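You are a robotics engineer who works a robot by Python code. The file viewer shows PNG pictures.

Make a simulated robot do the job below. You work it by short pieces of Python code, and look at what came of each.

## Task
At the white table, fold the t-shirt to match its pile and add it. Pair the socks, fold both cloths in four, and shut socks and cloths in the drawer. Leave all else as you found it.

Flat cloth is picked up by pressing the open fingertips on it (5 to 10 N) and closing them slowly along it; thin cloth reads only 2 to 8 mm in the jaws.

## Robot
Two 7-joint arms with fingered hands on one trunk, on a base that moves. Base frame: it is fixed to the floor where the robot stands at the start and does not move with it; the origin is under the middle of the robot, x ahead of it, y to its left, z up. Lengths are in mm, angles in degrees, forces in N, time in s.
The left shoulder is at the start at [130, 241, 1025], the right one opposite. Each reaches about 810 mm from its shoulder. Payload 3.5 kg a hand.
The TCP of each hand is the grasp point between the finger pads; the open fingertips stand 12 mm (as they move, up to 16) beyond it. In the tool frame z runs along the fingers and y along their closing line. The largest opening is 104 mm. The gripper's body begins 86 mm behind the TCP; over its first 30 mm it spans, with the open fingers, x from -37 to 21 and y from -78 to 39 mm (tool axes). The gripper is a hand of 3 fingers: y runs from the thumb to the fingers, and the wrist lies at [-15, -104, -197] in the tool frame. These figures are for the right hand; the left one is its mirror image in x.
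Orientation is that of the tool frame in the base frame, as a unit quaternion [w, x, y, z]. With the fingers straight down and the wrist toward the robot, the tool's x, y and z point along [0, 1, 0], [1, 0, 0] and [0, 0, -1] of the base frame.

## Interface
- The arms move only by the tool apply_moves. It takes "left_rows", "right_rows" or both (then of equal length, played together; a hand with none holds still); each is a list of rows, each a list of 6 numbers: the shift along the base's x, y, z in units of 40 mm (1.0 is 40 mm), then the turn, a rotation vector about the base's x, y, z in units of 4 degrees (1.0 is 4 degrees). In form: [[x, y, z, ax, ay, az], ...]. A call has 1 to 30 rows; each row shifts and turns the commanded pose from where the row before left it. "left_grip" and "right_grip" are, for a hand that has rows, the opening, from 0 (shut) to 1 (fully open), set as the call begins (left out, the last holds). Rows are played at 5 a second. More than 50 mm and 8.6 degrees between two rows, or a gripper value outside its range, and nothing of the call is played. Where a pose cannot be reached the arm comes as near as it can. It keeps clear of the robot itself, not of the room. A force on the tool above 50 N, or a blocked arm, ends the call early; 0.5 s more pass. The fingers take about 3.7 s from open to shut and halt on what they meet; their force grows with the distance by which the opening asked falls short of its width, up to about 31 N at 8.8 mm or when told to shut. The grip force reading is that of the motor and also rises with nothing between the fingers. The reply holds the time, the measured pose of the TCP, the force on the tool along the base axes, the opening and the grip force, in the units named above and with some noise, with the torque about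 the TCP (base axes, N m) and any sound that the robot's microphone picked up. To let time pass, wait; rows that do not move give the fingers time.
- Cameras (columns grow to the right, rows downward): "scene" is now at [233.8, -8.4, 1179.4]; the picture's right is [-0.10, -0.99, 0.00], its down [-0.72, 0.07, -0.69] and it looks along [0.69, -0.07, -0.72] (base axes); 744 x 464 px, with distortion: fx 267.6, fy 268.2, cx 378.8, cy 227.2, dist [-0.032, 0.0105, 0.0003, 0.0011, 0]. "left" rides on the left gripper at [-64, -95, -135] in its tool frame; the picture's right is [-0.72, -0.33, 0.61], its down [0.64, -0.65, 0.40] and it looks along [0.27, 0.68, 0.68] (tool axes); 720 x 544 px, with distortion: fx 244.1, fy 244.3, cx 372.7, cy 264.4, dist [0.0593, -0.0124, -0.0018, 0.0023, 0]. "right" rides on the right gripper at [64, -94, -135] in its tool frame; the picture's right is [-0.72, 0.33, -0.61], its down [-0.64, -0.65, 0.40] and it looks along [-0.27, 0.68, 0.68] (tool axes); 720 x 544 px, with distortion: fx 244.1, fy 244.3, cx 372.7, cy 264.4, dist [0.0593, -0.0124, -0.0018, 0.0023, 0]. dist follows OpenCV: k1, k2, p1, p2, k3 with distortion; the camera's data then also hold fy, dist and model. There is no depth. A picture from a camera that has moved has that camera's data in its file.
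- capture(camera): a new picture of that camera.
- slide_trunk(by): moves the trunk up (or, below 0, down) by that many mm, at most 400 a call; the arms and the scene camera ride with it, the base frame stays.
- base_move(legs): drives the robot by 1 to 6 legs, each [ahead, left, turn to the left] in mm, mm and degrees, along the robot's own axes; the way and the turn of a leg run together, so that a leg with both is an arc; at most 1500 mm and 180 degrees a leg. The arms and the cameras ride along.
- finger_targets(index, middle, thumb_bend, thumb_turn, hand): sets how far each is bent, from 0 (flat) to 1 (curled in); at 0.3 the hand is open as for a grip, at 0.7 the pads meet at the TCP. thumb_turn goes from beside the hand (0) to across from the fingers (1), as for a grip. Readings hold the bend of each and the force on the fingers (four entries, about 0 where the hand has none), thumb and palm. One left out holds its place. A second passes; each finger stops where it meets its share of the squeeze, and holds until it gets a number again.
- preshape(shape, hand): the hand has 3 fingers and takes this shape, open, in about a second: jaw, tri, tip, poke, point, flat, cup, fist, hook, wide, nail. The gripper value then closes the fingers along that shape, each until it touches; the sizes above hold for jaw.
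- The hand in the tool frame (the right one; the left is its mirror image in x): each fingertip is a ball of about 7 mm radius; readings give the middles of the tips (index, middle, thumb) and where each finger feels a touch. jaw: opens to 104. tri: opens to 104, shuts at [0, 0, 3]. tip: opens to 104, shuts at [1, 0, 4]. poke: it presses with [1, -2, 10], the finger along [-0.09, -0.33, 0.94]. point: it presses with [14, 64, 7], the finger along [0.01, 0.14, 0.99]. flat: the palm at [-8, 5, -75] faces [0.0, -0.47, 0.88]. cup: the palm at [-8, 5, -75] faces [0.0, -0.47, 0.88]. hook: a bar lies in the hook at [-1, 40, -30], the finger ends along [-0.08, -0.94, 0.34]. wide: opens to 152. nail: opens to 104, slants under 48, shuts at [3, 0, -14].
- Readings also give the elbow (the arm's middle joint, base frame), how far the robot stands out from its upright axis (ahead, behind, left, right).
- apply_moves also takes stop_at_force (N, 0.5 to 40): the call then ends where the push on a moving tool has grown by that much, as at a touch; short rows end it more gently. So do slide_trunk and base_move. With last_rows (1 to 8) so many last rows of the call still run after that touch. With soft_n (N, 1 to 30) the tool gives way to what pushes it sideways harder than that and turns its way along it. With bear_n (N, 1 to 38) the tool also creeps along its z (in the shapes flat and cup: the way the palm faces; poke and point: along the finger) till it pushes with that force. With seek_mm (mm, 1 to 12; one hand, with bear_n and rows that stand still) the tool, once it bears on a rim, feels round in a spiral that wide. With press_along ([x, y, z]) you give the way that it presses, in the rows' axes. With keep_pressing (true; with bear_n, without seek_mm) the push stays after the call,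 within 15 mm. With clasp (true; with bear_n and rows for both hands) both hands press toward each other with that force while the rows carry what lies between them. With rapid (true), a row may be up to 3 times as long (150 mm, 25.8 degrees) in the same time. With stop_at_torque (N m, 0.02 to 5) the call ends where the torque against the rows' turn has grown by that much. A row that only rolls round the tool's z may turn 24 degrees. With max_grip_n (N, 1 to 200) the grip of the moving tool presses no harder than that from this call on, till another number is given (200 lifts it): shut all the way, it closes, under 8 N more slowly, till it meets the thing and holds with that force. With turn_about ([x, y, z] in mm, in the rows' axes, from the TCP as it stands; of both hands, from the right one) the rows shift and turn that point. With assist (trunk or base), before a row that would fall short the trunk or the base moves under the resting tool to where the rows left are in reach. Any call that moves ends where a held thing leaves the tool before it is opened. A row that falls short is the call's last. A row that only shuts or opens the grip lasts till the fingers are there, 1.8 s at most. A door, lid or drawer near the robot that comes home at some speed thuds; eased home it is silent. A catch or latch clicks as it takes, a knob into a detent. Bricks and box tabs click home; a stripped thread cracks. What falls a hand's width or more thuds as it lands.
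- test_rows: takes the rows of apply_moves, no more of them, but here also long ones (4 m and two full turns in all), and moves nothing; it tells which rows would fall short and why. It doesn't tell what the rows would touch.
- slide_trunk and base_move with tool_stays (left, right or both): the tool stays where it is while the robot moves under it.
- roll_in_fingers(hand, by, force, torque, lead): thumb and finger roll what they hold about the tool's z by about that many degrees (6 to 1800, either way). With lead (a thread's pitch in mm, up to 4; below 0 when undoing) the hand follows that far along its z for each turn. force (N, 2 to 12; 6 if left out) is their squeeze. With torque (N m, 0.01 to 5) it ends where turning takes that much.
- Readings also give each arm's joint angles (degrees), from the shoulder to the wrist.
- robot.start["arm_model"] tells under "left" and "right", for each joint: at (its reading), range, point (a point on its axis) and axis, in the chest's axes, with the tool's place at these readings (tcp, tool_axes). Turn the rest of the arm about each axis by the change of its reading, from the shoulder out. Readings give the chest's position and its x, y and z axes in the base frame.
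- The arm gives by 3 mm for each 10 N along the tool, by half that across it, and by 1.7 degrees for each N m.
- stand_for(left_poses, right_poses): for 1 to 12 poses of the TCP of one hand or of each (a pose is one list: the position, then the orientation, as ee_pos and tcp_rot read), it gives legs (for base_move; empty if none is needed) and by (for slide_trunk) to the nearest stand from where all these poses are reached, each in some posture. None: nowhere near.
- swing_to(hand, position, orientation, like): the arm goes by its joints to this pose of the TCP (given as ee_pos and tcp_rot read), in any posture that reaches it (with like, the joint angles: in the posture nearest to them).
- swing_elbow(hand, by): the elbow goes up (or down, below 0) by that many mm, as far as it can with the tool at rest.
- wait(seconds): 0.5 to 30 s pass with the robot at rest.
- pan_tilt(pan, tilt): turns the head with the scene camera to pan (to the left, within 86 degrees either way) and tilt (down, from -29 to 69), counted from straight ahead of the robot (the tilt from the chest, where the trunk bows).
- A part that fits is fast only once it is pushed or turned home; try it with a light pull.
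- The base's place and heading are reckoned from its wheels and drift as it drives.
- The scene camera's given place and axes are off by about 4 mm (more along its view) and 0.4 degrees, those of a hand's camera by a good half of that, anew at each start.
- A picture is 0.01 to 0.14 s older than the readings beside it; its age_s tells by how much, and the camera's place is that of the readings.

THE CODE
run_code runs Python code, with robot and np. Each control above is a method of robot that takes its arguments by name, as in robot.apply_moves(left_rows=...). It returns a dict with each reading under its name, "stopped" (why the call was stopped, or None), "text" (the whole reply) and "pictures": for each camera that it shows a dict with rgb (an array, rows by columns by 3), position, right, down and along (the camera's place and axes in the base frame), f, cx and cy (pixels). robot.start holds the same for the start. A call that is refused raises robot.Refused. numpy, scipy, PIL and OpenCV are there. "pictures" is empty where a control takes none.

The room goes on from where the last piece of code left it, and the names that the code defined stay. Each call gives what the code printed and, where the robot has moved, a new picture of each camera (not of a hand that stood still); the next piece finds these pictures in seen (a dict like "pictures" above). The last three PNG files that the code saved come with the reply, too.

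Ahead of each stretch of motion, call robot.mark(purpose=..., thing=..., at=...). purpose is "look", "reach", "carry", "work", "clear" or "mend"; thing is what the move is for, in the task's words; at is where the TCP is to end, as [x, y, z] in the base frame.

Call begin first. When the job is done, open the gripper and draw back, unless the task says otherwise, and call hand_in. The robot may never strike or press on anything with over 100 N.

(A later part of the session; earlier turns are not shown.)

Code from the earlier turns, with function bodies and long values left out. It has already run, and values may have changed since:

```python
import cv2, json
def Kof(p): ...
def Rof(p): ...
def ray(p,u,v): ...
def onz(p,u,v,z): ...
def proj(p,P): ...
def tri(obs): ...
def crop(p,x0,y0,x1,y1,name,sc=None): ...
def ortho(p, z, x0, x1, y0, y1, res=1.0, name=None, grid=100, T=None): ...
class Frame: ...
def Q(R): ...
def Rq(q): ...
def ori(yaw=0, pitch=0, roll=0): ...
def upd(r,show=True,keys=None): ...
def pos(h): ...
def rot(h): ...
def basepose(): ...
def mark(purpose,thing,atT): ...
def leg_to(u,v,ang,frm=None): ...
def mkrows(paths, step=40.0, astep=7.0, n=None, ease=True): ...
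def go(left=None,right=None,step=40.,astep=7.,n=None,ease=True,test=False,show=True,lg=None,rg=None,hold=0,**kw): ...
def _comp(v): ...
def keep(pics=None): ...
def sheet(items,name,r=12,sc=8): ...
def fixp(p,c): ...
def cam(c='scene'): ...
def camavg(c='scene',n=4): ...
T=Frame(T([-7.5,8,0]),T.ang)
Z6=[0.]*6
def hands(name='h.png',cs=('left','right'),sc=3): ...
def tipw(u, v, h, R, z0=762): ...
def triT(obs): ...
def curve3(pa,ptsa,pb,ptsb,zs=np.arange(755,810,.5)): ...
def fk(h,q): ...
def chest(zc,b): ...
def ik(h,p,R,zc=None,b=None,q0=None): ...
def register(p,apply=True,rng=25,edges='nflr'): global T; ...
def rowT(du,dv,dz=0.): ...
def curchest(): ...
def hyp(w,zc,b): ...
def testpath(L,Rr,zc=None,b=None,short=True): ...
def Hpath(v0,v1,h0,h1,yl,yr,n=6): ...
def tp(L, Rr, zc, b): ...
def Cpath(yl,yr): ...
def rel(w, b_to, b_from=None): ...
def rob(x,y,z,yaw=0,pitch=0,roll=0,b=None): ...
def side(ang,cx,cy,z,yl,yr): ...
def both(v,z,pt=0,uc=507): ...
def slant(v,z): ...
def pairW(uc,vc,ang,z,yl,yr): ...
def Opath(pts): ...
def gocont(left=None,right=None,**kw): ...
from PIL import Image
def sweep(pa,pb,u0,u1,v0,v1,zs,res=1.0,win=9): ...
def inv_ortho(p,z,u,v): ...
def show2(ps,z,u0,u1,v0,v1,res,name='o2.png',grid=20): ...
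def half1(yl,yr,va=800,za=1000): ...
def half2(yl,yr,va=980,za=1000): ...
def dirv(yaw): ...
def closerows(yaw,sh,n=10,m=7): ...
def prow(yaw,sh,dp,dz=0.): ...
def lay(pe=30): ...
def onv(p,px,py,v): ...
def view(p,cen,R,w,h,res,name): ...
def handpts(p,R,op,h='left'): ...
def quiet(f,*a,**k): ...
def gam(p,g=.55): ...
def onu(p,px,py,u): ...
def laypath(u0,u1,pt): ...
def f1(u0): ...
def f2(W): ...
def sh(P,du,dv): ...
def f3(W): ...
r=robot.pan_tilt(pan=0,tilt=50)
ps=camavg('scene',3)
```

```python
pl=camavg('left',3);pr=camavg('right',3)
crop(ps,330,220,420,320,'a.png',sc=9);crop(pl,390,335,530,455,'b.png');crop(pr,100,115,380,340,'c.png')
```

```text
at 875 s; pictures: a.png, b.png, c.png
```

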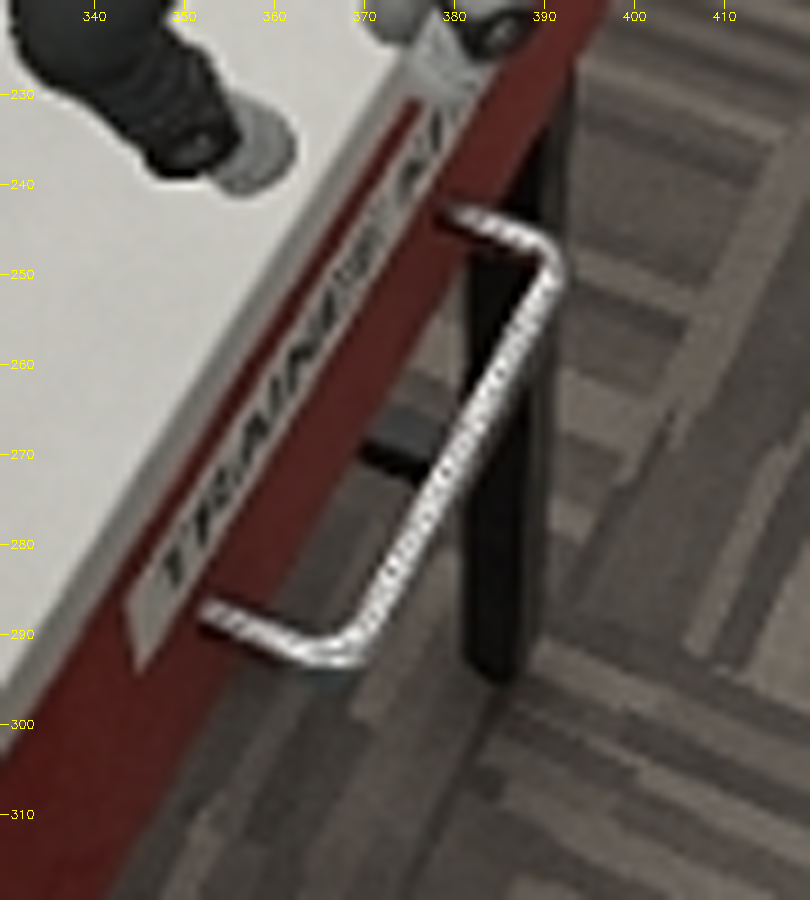

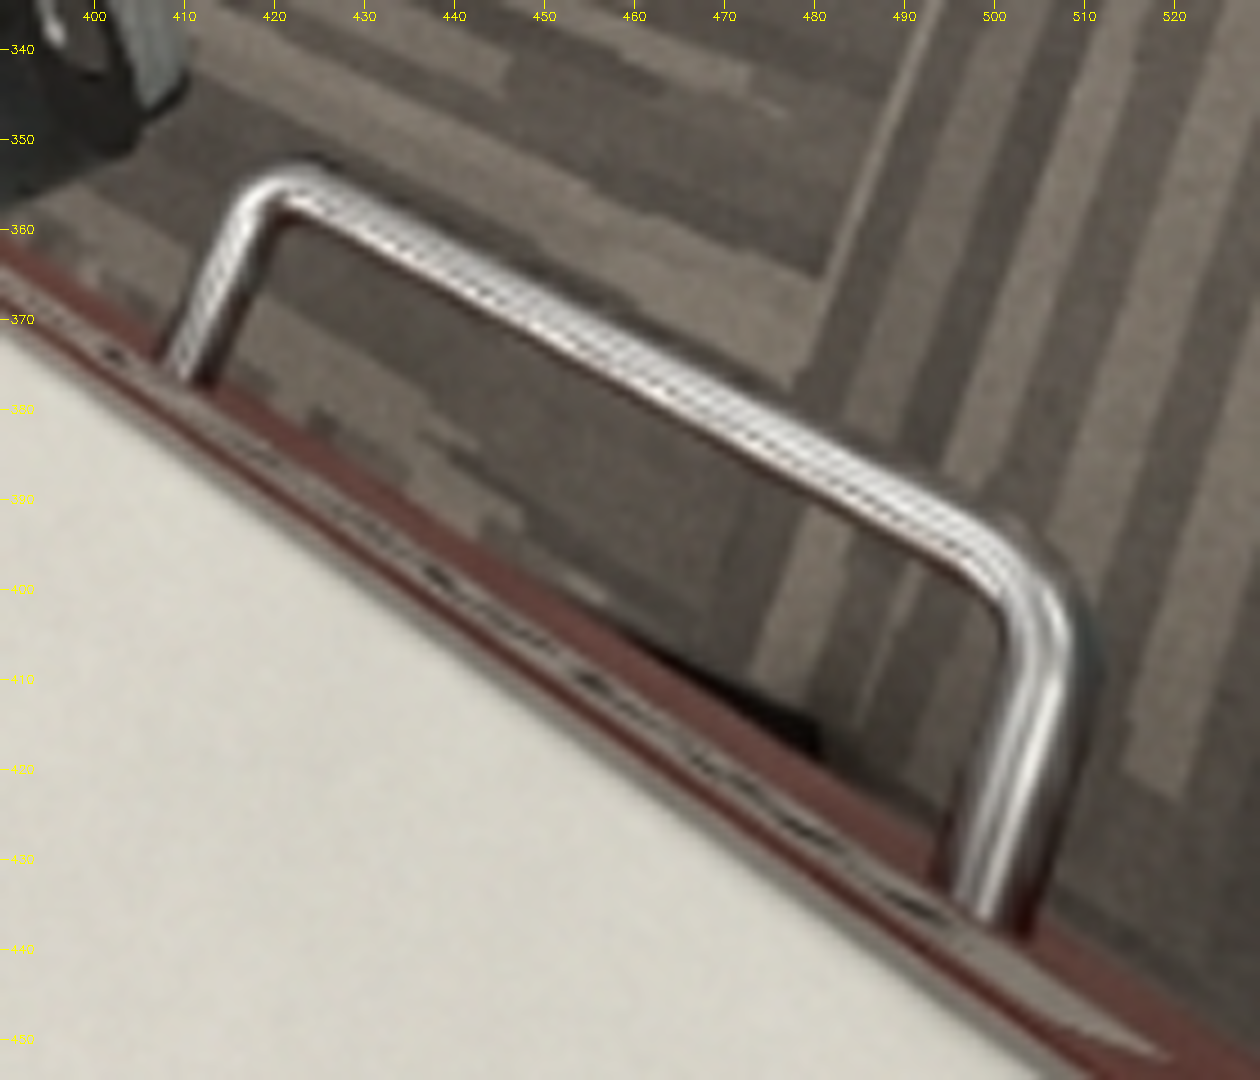

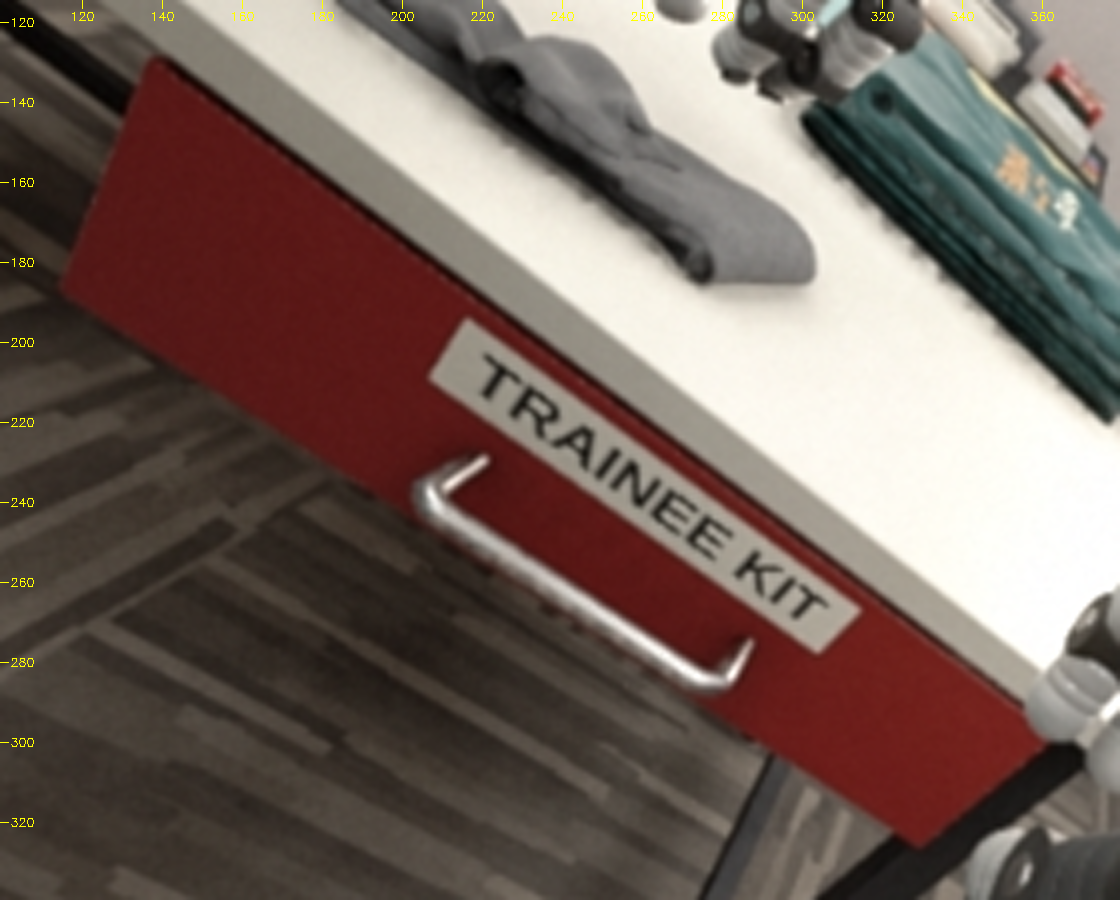

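```python
print('near bend',triT([(ps,367.5,292),(pl,505,401),(pr,206.5,238.5)]))
print('far bend',triT([(ps,390.7,248),(pl,421,355.5),(pr,279,285.5)]))
print('near foot',triT([(ps,352.5,287.5),(pl,498.5,437),(pr,219.5,229.5)]))
print('far foot',triT([(ps,379,243),(pl,410,377.5),(pr,286.5,275.5)]))
print('hand cams only',triT([(pl,505,401),(pr,206.5,238.5)]),triT([(pl,421,355.5),(pr,279,285.5)]))
for xy in ((139,129),(114.5,186),(329.5,326.5)): print(onu(pr,*xy,2))
```

```text
near bend (array([-35.7, 350.1, 665.9]), [1.4, 1.6, 1.2])
far bend (array([-34.3, 213.9, 663.7]), [0.9, 3.1, 3.5])
near foot (array([  2.9, 352.4, 662.6]), [2.5, 2.8, 3.8])
far foot (array([  2.6, 211.1, 662.2]), [3.3, 3.0, 3.5])
hand cams only (array([-34.6, 350.5, 665.3]), [1.2, 1.2]) (array([-33.6, 213.9, 663.5]), [3.2, 3.2])
[  2.  498.5 734.5]
[  2. 501. 620.]
[  2.   59.7 616.2]
at 875 s; pictures: none, as the robot has not moved
```

```python
RH=ori(0,55)
zt=RH[:,2]
HB=np.array([-38.,282.,664.])
L=[((60,400,900),ori(-100,5)),((125,440,890),ori(-90,0)),((125,440,880),ori(-90,0))]
R_=[((-200,250,780),ori(-2,40)),(HB-zt*70,RH),(HB-zt*32,RH)]
t=go(left=L,right=R_,test=True)
t2=go(left=L+L[-1:]*2,right=R_+[(HB+zt*5,RH),(HB+zt*5+[-380,0,0],RH)],test=True)
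if 'every row is in reach' in t['text']:
    mark('reach','drawer',HB+zt*5)
    r=go(left=L,right=R_,rg=0.38,step=30)
    pr=camavg('right',2);ps=camavg('scene',2);hands()
    for P_ in ((-38,212,664),(-38,282,664),(-38,352,664)): print(proj(pr,T(P_)))
```

```text
TEST 10 every row is in reach
left fingertips at the last pose, as now bent (base frame): [[624.0, -56.0, 876.0], [640.0, -51.0, 876.0], [619.0, -20.0, 877.0]]
right fingertips at the last pose, as now bent (base frame): [[502.0, -235.0, 695.0], [507.0, -251.0, 694.0], [483.0, -247.0, 666.0]]
TEST 35 every row is in reach
left fingertips at the last pose, as now bent (base frame): [[624.0, -56.0, 876.0], [640.0, -51.0, 876.0], [619.0, -20.0, 877.0]]
right fingertips at the last pose, as now bent (base frame): [[168.0, -339.0, 674.0], [172.0, -355.0, 673.0], [149.0, -351.0, 645.0]]
t 878.3 stopped: None
  left T [125.5 439.7 879.6] F [-0.6, 0.6, -0.1] gap 21.2 gf 0.0 elb [ 304.  770. 1094.] q [111.7, 69.2, -99.6, 136.5, 62.3, -60.2, 50.3]
  right T [-63.6 282.  682.2] F [-2.9, 0.8, 0.1] gap 40.0 gf 0.1 elb [-478.  443.  810.] q [29.2, 21.3, -36.0, 72.2, 137.7, -43.0, -115.7]
  > left joints allow a turn about the tool's z of: [220.0, -140.0]
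  > right joints allow a turn about the tool's z of: [90.0, -130.0]
[[400.04506827 369.33207623]]
[[339.84614915 322.59899833]]
[[266.8756398  266.91761876]]
at 878 s; pictures: scene, right, left, h.png
```

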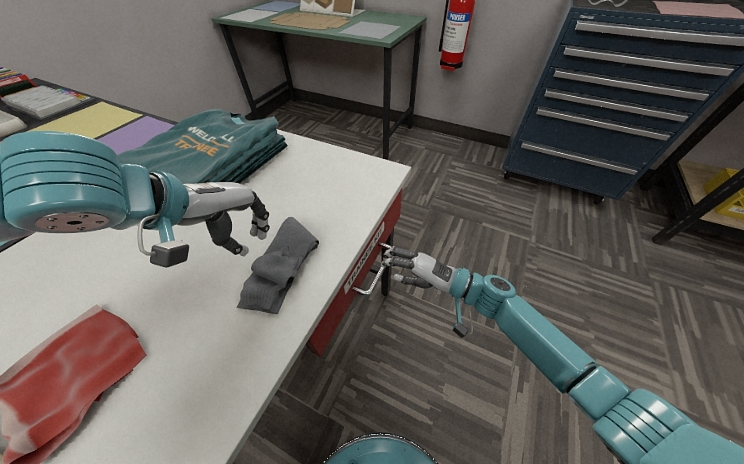

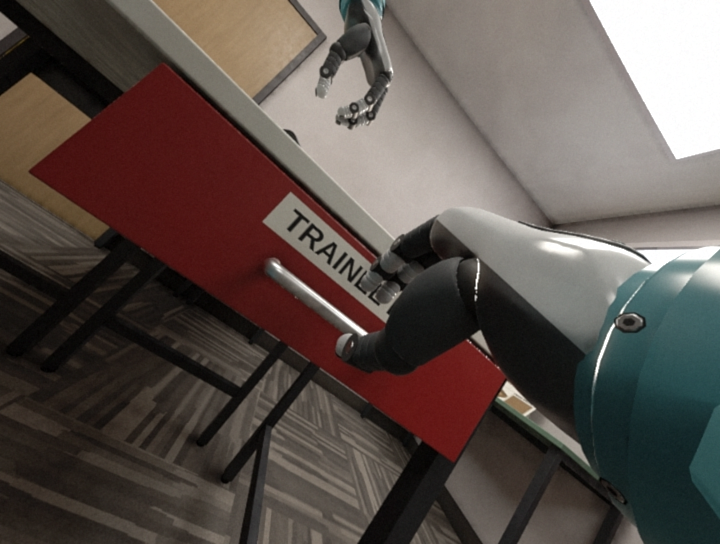

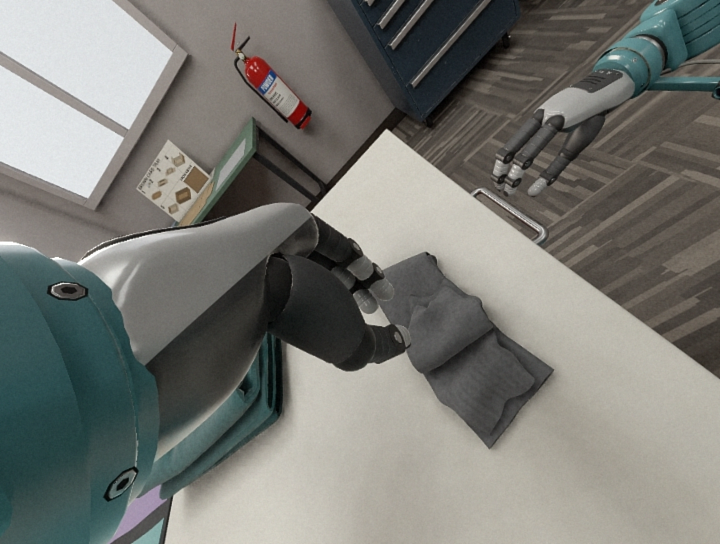

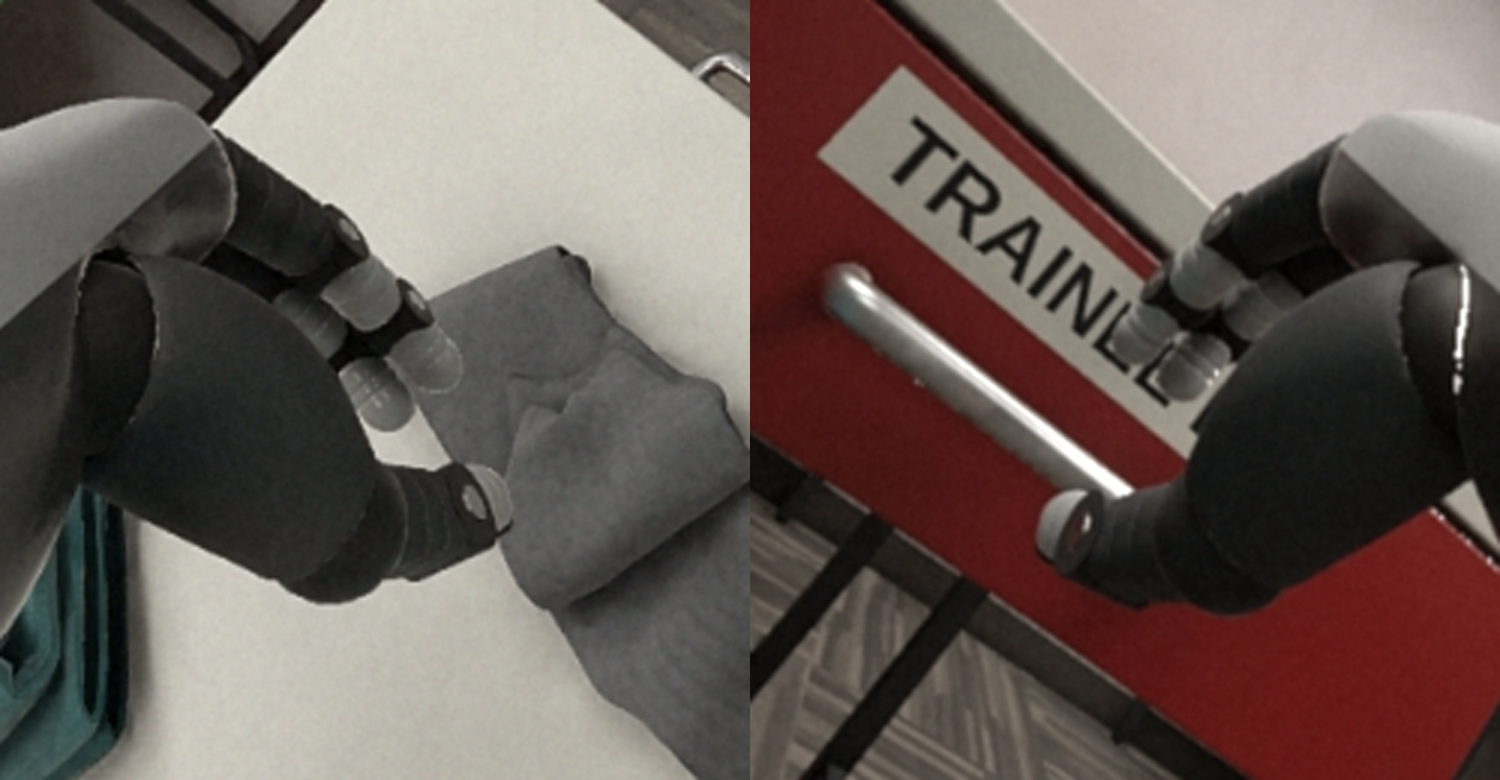

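```python
HB=np.array([-38.,282.,665.5])
r=go(right=[(HB+zt*5,RH)],step=10,stop_at_force=8)
if not r['stopped']:
    r=robot.apply_moves(right_rows=[Z6]*8,right_grip=0,max_grip_n=30);upd(r,True)
    print(r['right_fingertips']);hands('h0.png')
    mark('work','drawer',HB+zt*5+[-330,0,0])
    r=robot.apply_moves(right_rows=[rowT(-4,0)]*10,stop_at_force=25);upd(r,True)
    print(r['right_fingertips'])
```

```text
t 880.1 stopped: None
  left T [125.6 439.5 879.7] F [-0.7, 0.1, -0.2] gap 21.2 gf 0.0 elb [ 304.  770. 1094.] q [111.7, 69.2, -99.6, 136.5, 62.3, -60.2, 50.3]
  right T [-34.4 282.6 662.8] F [-0.2, -0.2, 0.2] gap 40.0 gf 0.0 elb [-440.  443.  807.] q [32.0, 14.7, -35.7, 62.4, 136.6, -45.5, -119.7]
  > right joints allow a turn about the tool's z of: [100.0, -110.0]
t 883.5 stopped: None
  left T [125.9 438.9 879.5] F [-0.5, 0.6, -0.5] gap 21.2 gf 0.1 elb [ 304.  771. 1094.] q [111.8, 69.2, -99.6, 136.5, 62.3, -60.3, 50.3]
  right T [-33.1 282.2 658.8] F [-0.5, 2.5, -10.8] gap 0.0 gf 30.2 elb [-437.  443.  807.] q [32.2, 14.0, -35.4, 61.1, 136.8, -46.1, -120.5]
  > left_mean force: [-0.44, 0.39, -0.18]
  > right_mean force: [0.29, 0.96, -3.52]
  > right_touch: [[6.8, 0.6, -5.0], [-9.4, -1.1, -3.1], [0.3, -5.7, -6.5]]
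  > right joints allow a turn about the tool's z of: [100.0, -110.0]
[[6.3, 1.1, 2.8], [-11.1, -1.1, 1.5], [0.2, -7.8, 1.4]]
t 886.1 stopped: None
  left T [126.1 438.9 879. ] F [-0.5, 0.7, -0.2] gap 21.2 gf 0.0 elb [ 304.  770. 1095.] q [111.6, 69.2, -99.6, 136.4, 62.2, -60.2, 50.3]
  right T [-71.2 282.3 659. ] F [3.6, 2.8, -11.9] gap 0.0 gf 29.7 elb [-470.  448.  807.] q [28.8, 19.5, -34.8, 66.1, 139.3, -47.3, -120.5]
  > right_touch: [[5.9, 1.7, -5.1], -, [0.2, -6.3, -5.7]]
  > right joints allow a turn about the tool's z of: [100.0, -120.0]
[[6.3, 1.1, 2.8], [-8.0, -1.2, 0.6], [0.2, -7.8, 1.4]]
at 886 s; pictures: scene, right, h0.png
```

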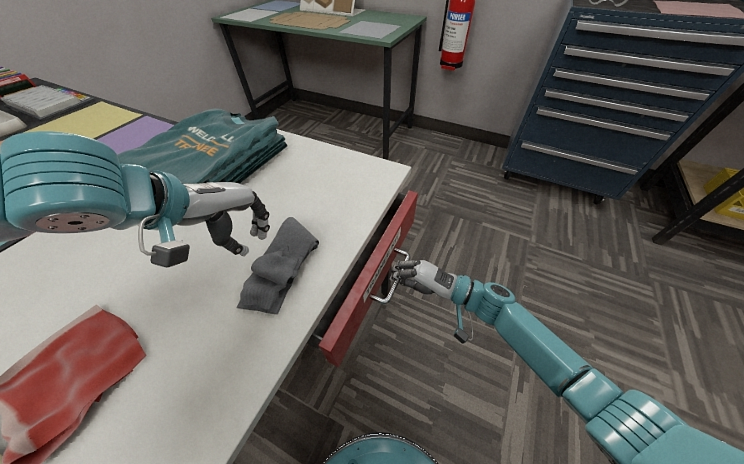

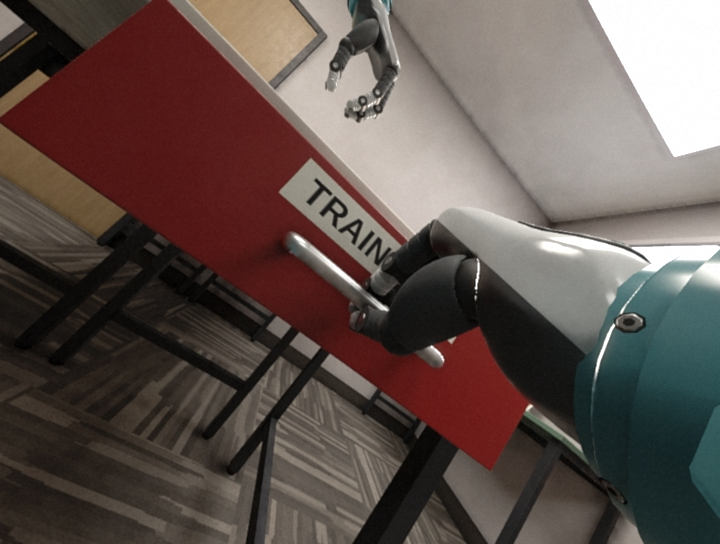

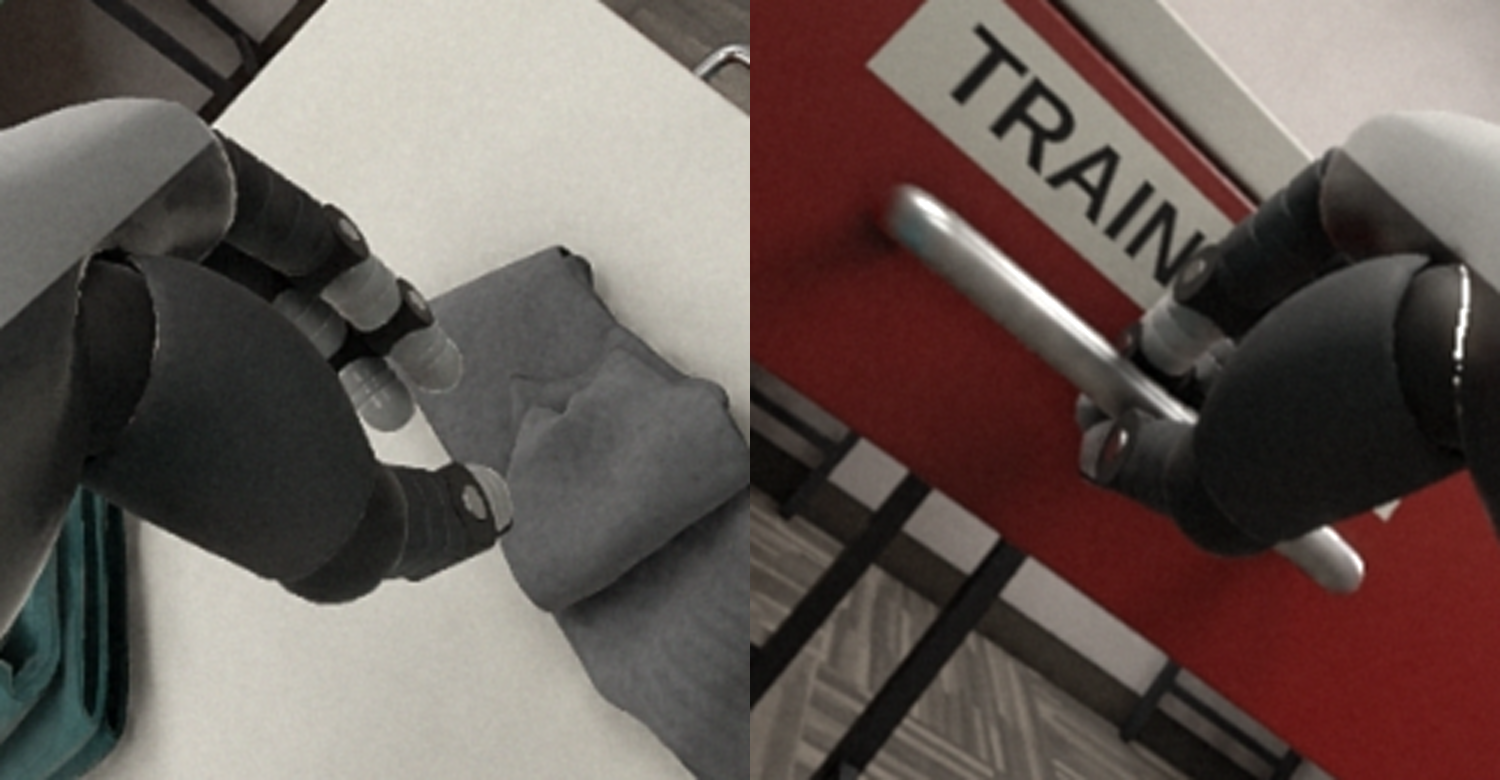

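```python
r=robot.apply_moves(right_rows=[rowT(-6,0,-1),rowT(-10,0,-1),rowT(-14,0,-1)]+[rowT(-14,0)]*6+[rowT(-10,0),rowT(-6,0)]);upd(r,True)
if not r['stopped'] and abs(r['right_force'][0])<15:
    r=robot.apply_moves(right_rows=[rowT(-5,0)]*30,stop_at_force=10);upd(r,True)
ps=camavg('scene',3);pl=camavg('left',2)
Image.fromarray(cv2.resize(ps['rgb'],None,fx=2,fy=2,interpolation=cv2.INTER_CUBIC)).save('s.png')
```

```text
t 888.7 stopped: None
  left T [125.6 439.5 879.7] F [-0.7, 0.4, -0.3] gap 21.2 gf 0.1 elb [ 304.  771. 1095.] q [111.7, 69.2, -99.6, 136.5, 62.3, -60.2, 50.3]
  right T [-200.4  282.3  658.6] F [2.4, 3.1, -5.7] gap 0.0 gf 29.4 elb [-552.  476.  819.] q [16.2, 31.4, -22.7, 73.4, 141.3, -59.0, -119.8]
  > right_touch: [[5.4, 1.9, -4.9], -, [-0.5, -5.5, -6.3]]
  > right joints allow a turn about the tool's z of: [100.0, -100.0]
t 895.1 stopped: None
  left T [125.4 439.7 879.8] F [-0.7, 0.2, -0.3] gap 21.2 gf 0.1 elb [ 304.  771. 1094.] q [111.8, 69.3, -99.5, 136.6, 62.3, -60.3, 50.2]
  right T [-352.   282.2  658.4] F [1.6, 5.5, -4.4] gap 0.0 gf 30.2 elb [-601.  499.  839.] q [5.9, 37.4, -3.6, 65.6, 140.4, -81.2, -120.1]
  > right_touch: [[5.9, 1.6, -5.7], -, [0.1, -5.3, -6.1]]
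  > right joints allow a turn about the tool's z of: [120.0, -80.0]
at 895 s; pictures: scene, right, s.png
```

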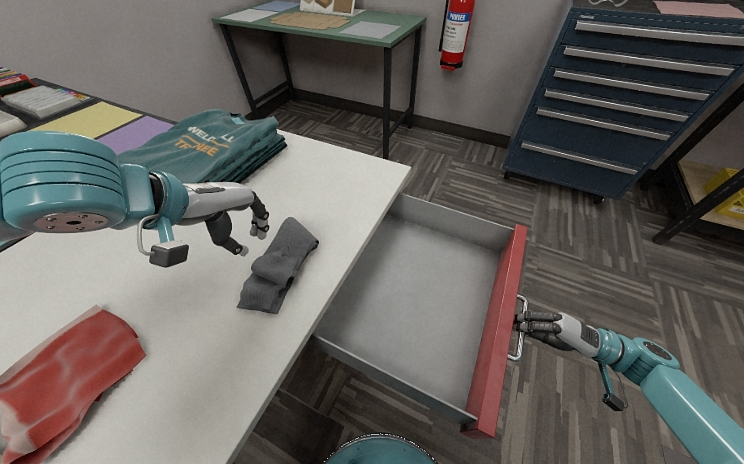

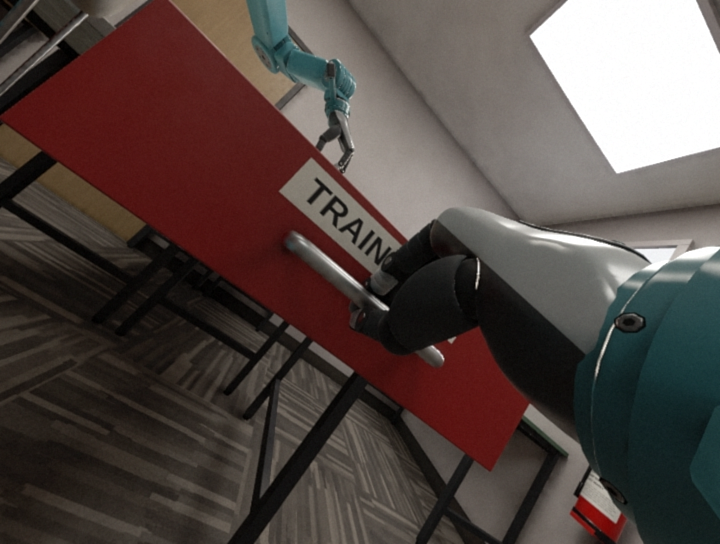

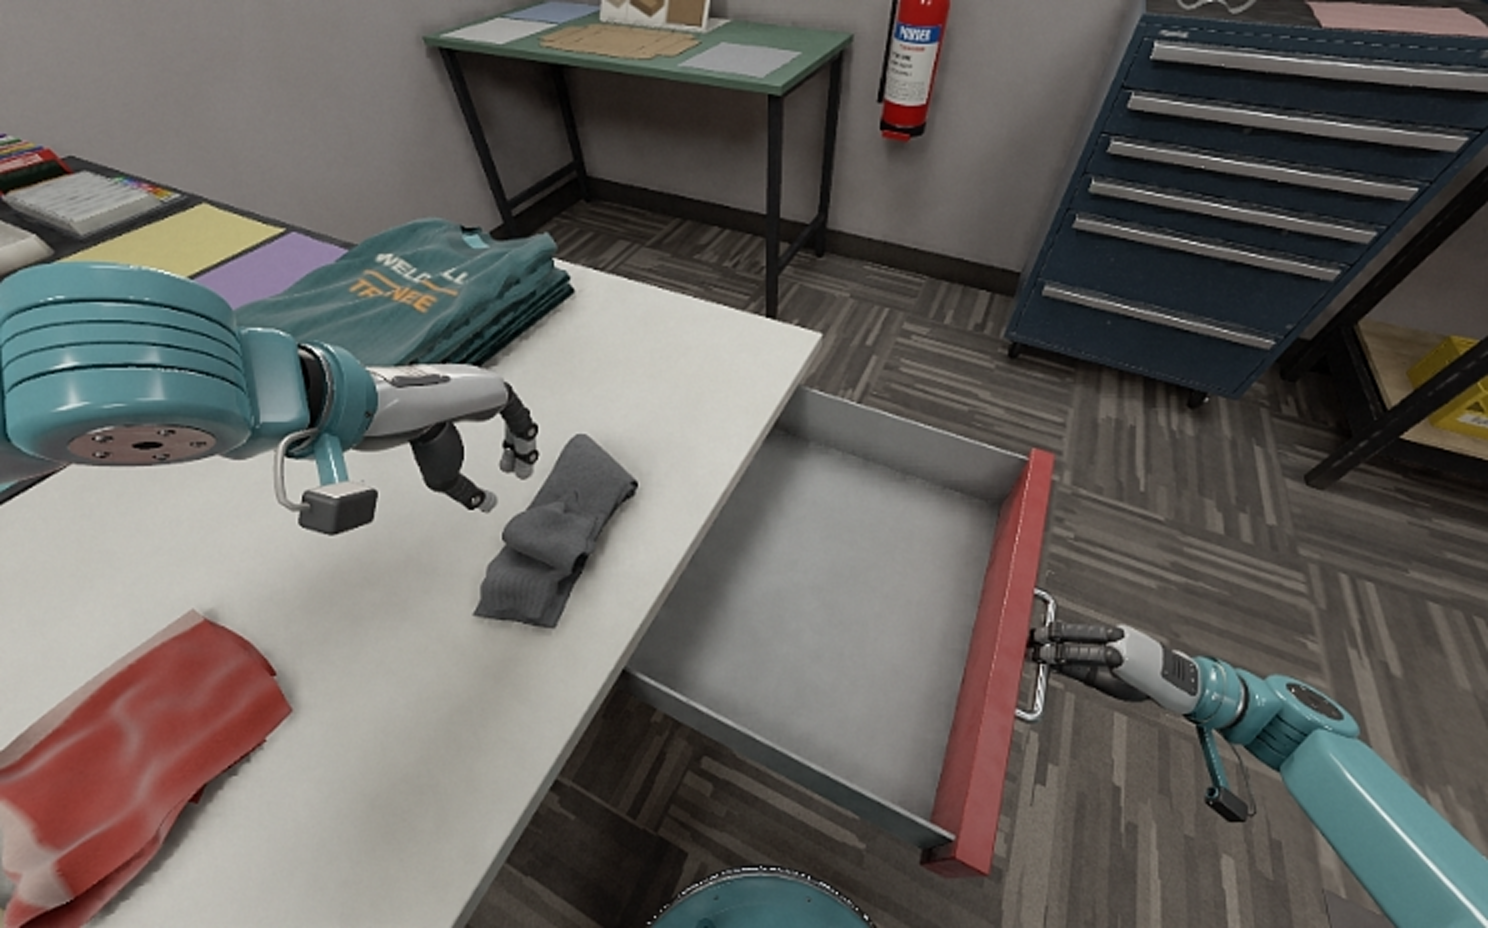

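```python
crop(ps,300,180,540,450,'a.png');crop(pl,400,0,720,400,'b.png')
```

```text
at 895 s; pictures: a.png, b.png
```

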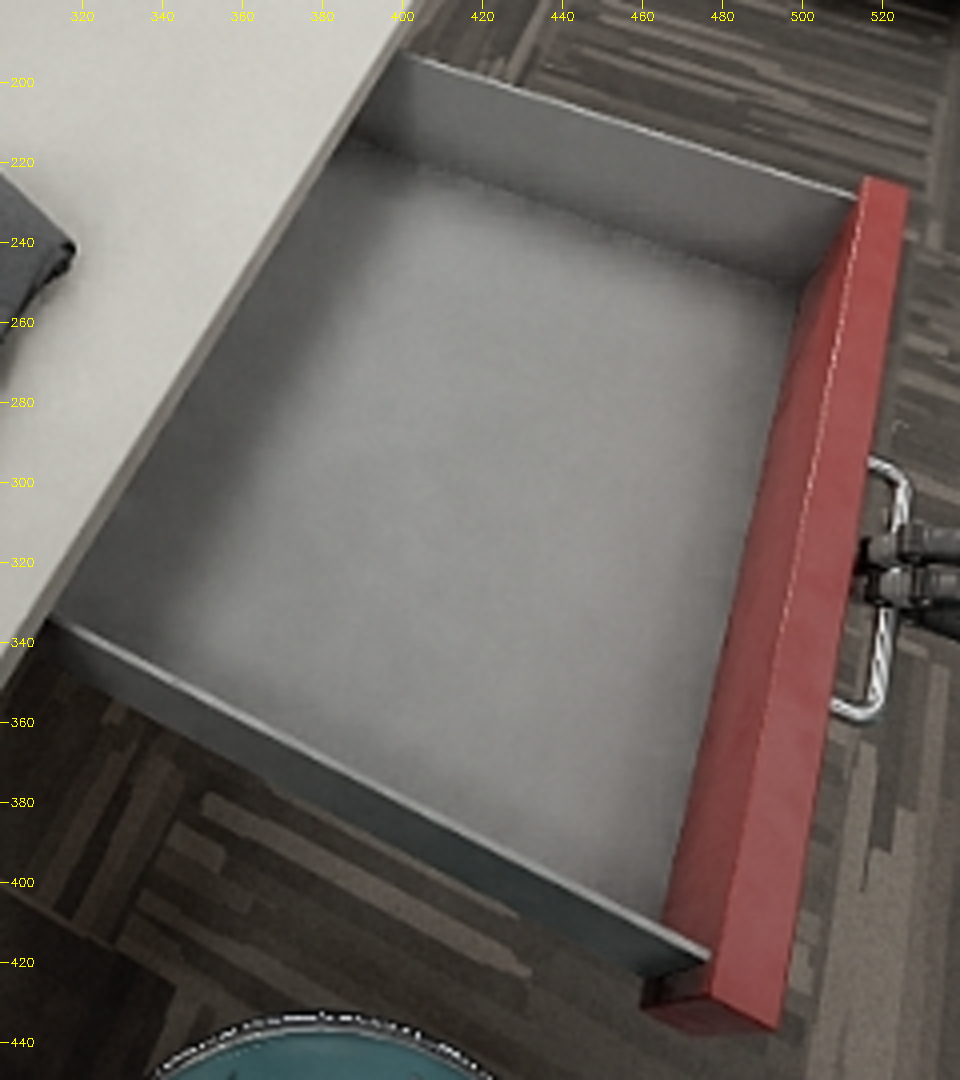

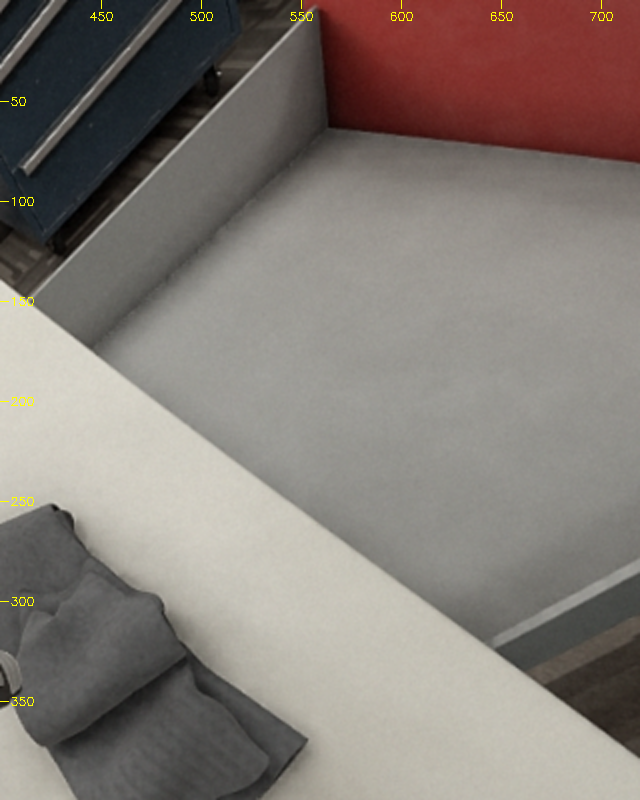

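```python
print('far front floor corner',triT([(ps,499,251.5),(pl,564,63)]))
print('far front wall top',triT([(ps,513.5,228.5),(pl,558,3)]))
print('near wall top at front',onu(ps,476.5,418.5,-296),onu(ps,476.5,418.5,-290))
print('front top corners',[T.inv(onz(ps,*xy,734.)).round() for xy in ((515,223.5),(526,226),(494,436.5),(476.5,427.5))])
for z in (715,722):print('near wall',[T.inv(onz(ps,*xy,z)).round() for xy in ((312,334.5),(400,380),(476.5,418.5))],[T.inv(onz(pl,*xy,z)).round() for xy in ((647,322),(719,283))])
print('floor edge far',[T.inv(onz(ps,*xy,630.)).round() for xy in ((390,216),(440,233),(499,251.5))],'front',[T.inv(onz(ps,*xy,630.)).round() for xy in ((465,409),)])
show2([pl,ps],772,20,230,260,560,0.45,'a.png',grid=20)
```

```text
far front floor corner (array([-296.9,   78.1,  628.8]), [0.9, 0.9])
far front wall top (array([-298.7,   74.8,  724.9]), [0.4, 0.4])
near wall top at front [-296.   494.9  739.1] [-290.   499.5  763.8]
front top corners [array([-298.,   66.,  734.]), array([-323.,   63.,  734.]), array([-325.,  505.,  734.]), array([-300.,  505.,  734.])]
near wall [array([  6., 492., 715.]), array([-172.,  491.,  715.]), array([-302.,  490.,  715.])] [array([-12., 492., 715.]), array([-63., 492., 715.])]
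near wall [array([  4., 493., 722.]), array([-172.,  493.,  722.]), array([-300.,  492.,  722.])] [array([-10., 493., 722.]), array([-60., 493., 722.])]
floor edge far [array([ 22.,  86., 630.]), array([-133.,   85.,  630.]), array([-296.,   78.,  630.])] front [array([-300.,  469.,  630.])]
at 895 s; pictures: a.png
```

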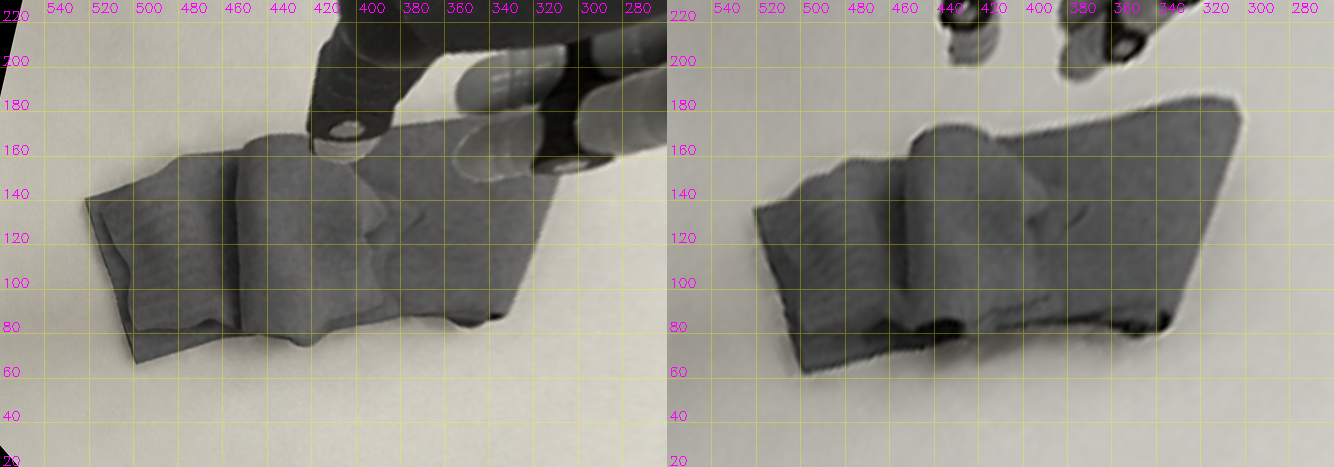

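```python
S=[((128,366,830),ori(-78)),((128,366,773),ori(-78)),((125,385,925),ori(-82)),((-60,395,915),ori(-90)),((-60,390,765),ori(-90)),((-60,330,730),ori(-90)),((-60,255,645),ori(-90)),((-65,255,830),ori(-90))]
t=go(left=S,test=True)
RD=[((100,500,880),ori(-90)),((298,770,850),ori(-90)),((298,770,773),ori(-90)),((290,740,950),ori(-90)),((-195,200,930),ori(-90)),((-195,115,790),ori(-90,10)),((-195,200,755),ori(-90,15)),((-195,275,645),ori(-90,15)),((-195,280,830),ori(-90))]
t=go(left=RD,test=True)
for u in (-195,-170):
  Y=[((100,560,880),ori(-90)),((326,835,850),ori(-90)),((326,835,773),ori(-90)),((320,850,950),ori(-90)),((60,500,940),ori(-90)),((u,455,900),ori(-90)),((u,455,790),ori(-90)),((u,380,755),ori(-90,-8)),((u,305,645),ori(-90,-8)),((u,300,830),ori(-90))]
  t=go(left=Y,test=True)
```

```text
TEST 34 every row is in reach
left fingertips at the last pose, as now bent (base frame): [[497.0, -289.0, 826.0], [513.0, -284.0, 826.0], [492.0, -253.0, 827.0]]
TEST 65 left hand would fall short: row 1, 2, 3, 4, 5, 6, 7, 8, 10, 11, 12, 13, 14, 15, 16, 17, 18, 19, 20, 21, 22 (row 1: joint 4 at its end (1 is at the shoulder); short by 37.0 mm and 0.0 degrees; another posture of the arm reaches the last pose; with assist the robot looks for a place from which the rows are in reach)
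left fingertips at the last pose, as now bent (base frame): [[365.0, -304.0, 826.0], [382.0, -299.0, 826.0], [360.0, -267.0, 828.0]]
TEST 64 left hand would fall short: row 1, 2, 3, 4, 5, 6, 7, 8, 9, 10, 11, 12, 13, 14, 15, 16, 17, 18, 19, 20, 21, 22 (row 1: joint 4 at its end (1 is at the shoulder); short by 43.0 mm and 0.0 degrees; another posture of the arm reaches the last pose; with assist the robot looks for a place from which the rows are in reach)
left fingertips at the last pose, as now bent (base frame): [[359.0, -284.0, 826.0], [376.0, -279.0, 826.0], [354.0, -248.0, 828.0]]
TEST 63 left hand would fall short: row 1, 2, 3, 4, 5, 6, 7, 8, 9, 10, 11, 12, 13, 14, 15, 16, 17, 18, 19, 20, 21 (row 1: joint 4 at its end (1 is at the shoulder); short by 43.0 mm and 0.0 degrees; another posture of the arm reaches the last pose; with assist the robot looks for a place from which the rows are in reach)
left fingertips at the last pose, as now bent (base frame): [[384.0, -277.0, 827.0], [400.0, -272.0, 827.0], [379.0, -241.0, 828.0]]
at 895 s; pictures: scene
```

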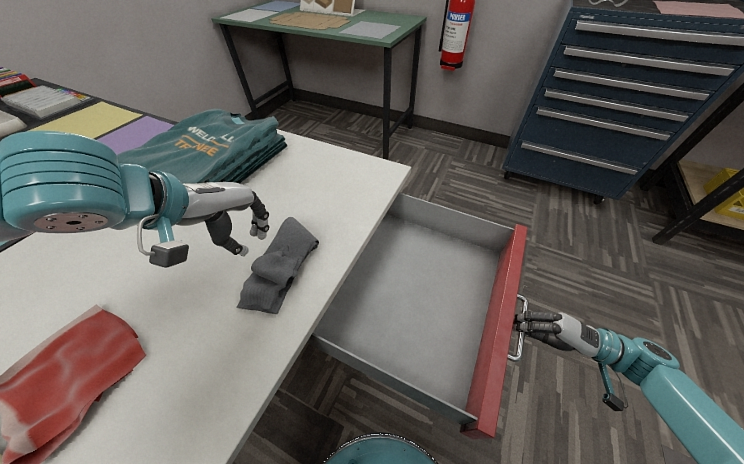

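```python
mark('reach','socks',(128,366,776))
r=go(left=[((128,368,835),ori(-78)),((128,366,786),ori(-78))],lg=0.55,step=20,show=False)
r=robot.apply_moves(left_rows=[Z6]*5,bear_n=7);upd(r,True)
pl=camavg('left',2);crop(pl,280,200,560,450,'a.png')
```

```text
t 898.7 stopped: None
  left T [127.6 365.4 781.6] F [0.1, 1.3, 5.2] gap 56.5 gf 0.0 elb [ 288.  681. 1057.] q [99.7, 51.7, -105.4, 119.2, 42.5, -58.2, 71.2]
  right T [-351.9  282.3  658.5] F [1.0, 5.9, -4.3] gap 0.0 gf 29.6 elb [-602.  499.  839.] q [5.8, 37.5, -3.5, 65.9, 140.4, -81.1, -120.0]
  > left_mean force: [0.33, 0.74, 3.3]
  > right_mean force: [0.66, 5.69, -4.54]
  > right_touch: [[5.8, 2.6, -5.2], [-9.7, -0.1, -4.0], [0.7, -6.2, -7.0]]
  > left joints allow a turn about the tool's z of: [30.0, -120.0]
at 899 s; pictures: scene, left, a.png
```

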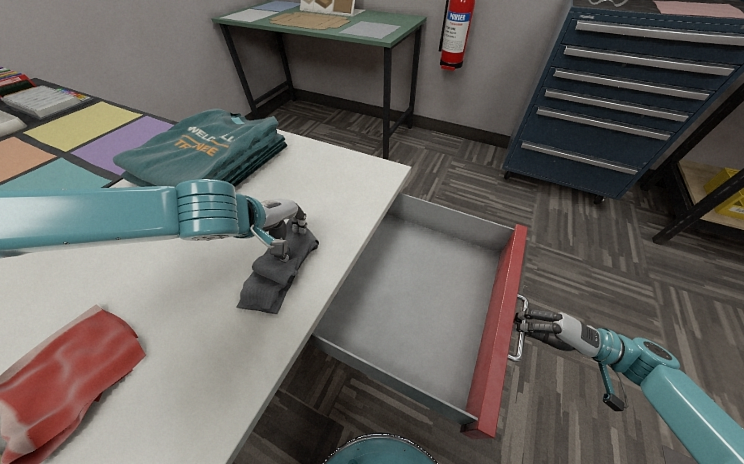

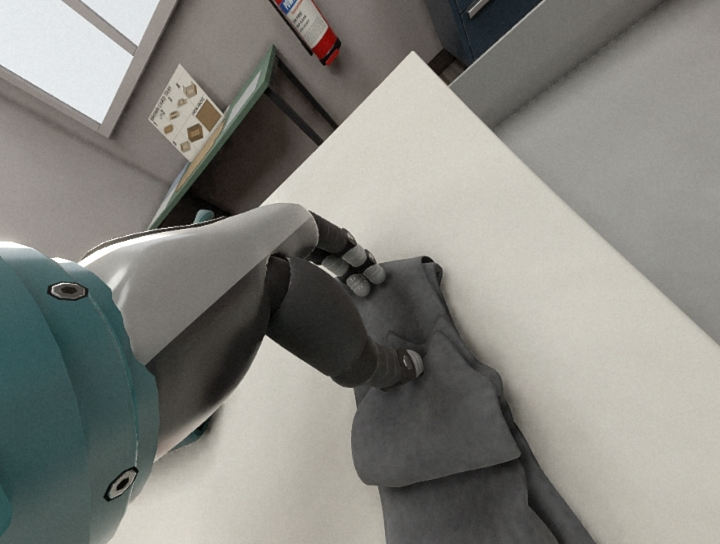

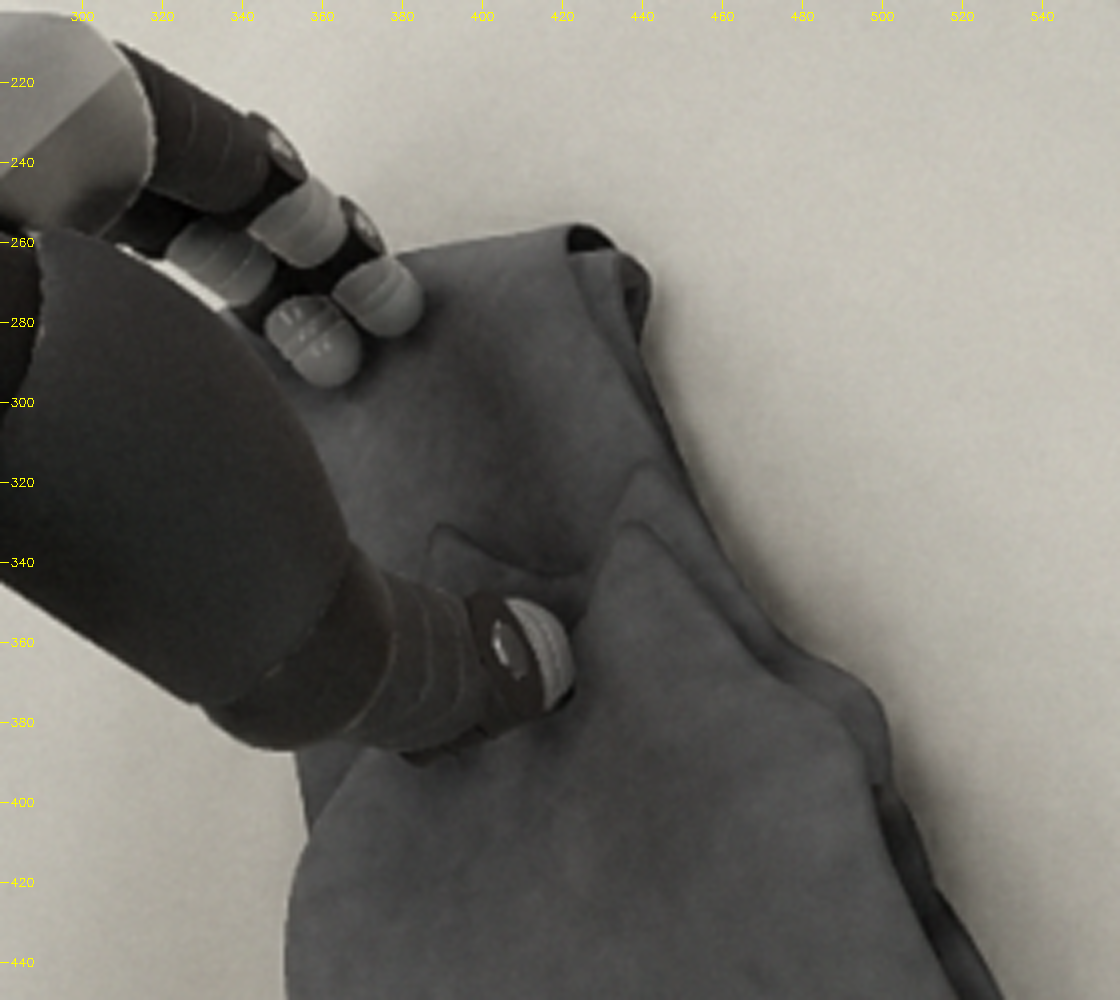

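```python
mark('work','socks',(128,366,778))
r=robot.apply_moves(left_rows=[Z6]*2,bear_n=9);upd(r,False)
r=robot.apply_moves(left_rows=[Z6]*12,left_grip=0,bear_n=9,max_grip_n=25);upd(r,True)
print(r['left_fingertips'])
pl=camavg('left',2);crop(pl,280,200,560,450,'a.png')
```

```text
t 904.2 stopped: None
  left T [126.6 365.2 781. ] F [-0.5, 0.8, 8.5] gap 0.0 gf 24.9 elb [ 288.  680. 1056.] q [99.5, 51.5, -105.3, 119.2, 42.2, -58.2, 71.3]
  right T [-352.1  282.7  658.5] F [0.8, 5.9, -4.7] gap 0.0 gf 30.1 elb [-602.  499.  838.] q [5.8, 37.5, -3.5, 65.9, 140.4, -81.2, -120.0]
  > left_mean force: [-0.61, 0.52, 8.8]
  > right_mean force: [0.76, 6.15, -4.79]
  > right_touch: [[4.8, 1.5, -4.3], [-8.8, -1.8, -3.4], [0.0, -5.6, -6.5]]
  > left joints allow a turn about the tool's z of: [30.0, -120.0]
[[-6.2, -2.9, 3.6], [10.9, 0.0, 3.9], [0.0, -22.4, 2.3]]
at 904 s; pictures: scene, left, a.png
```

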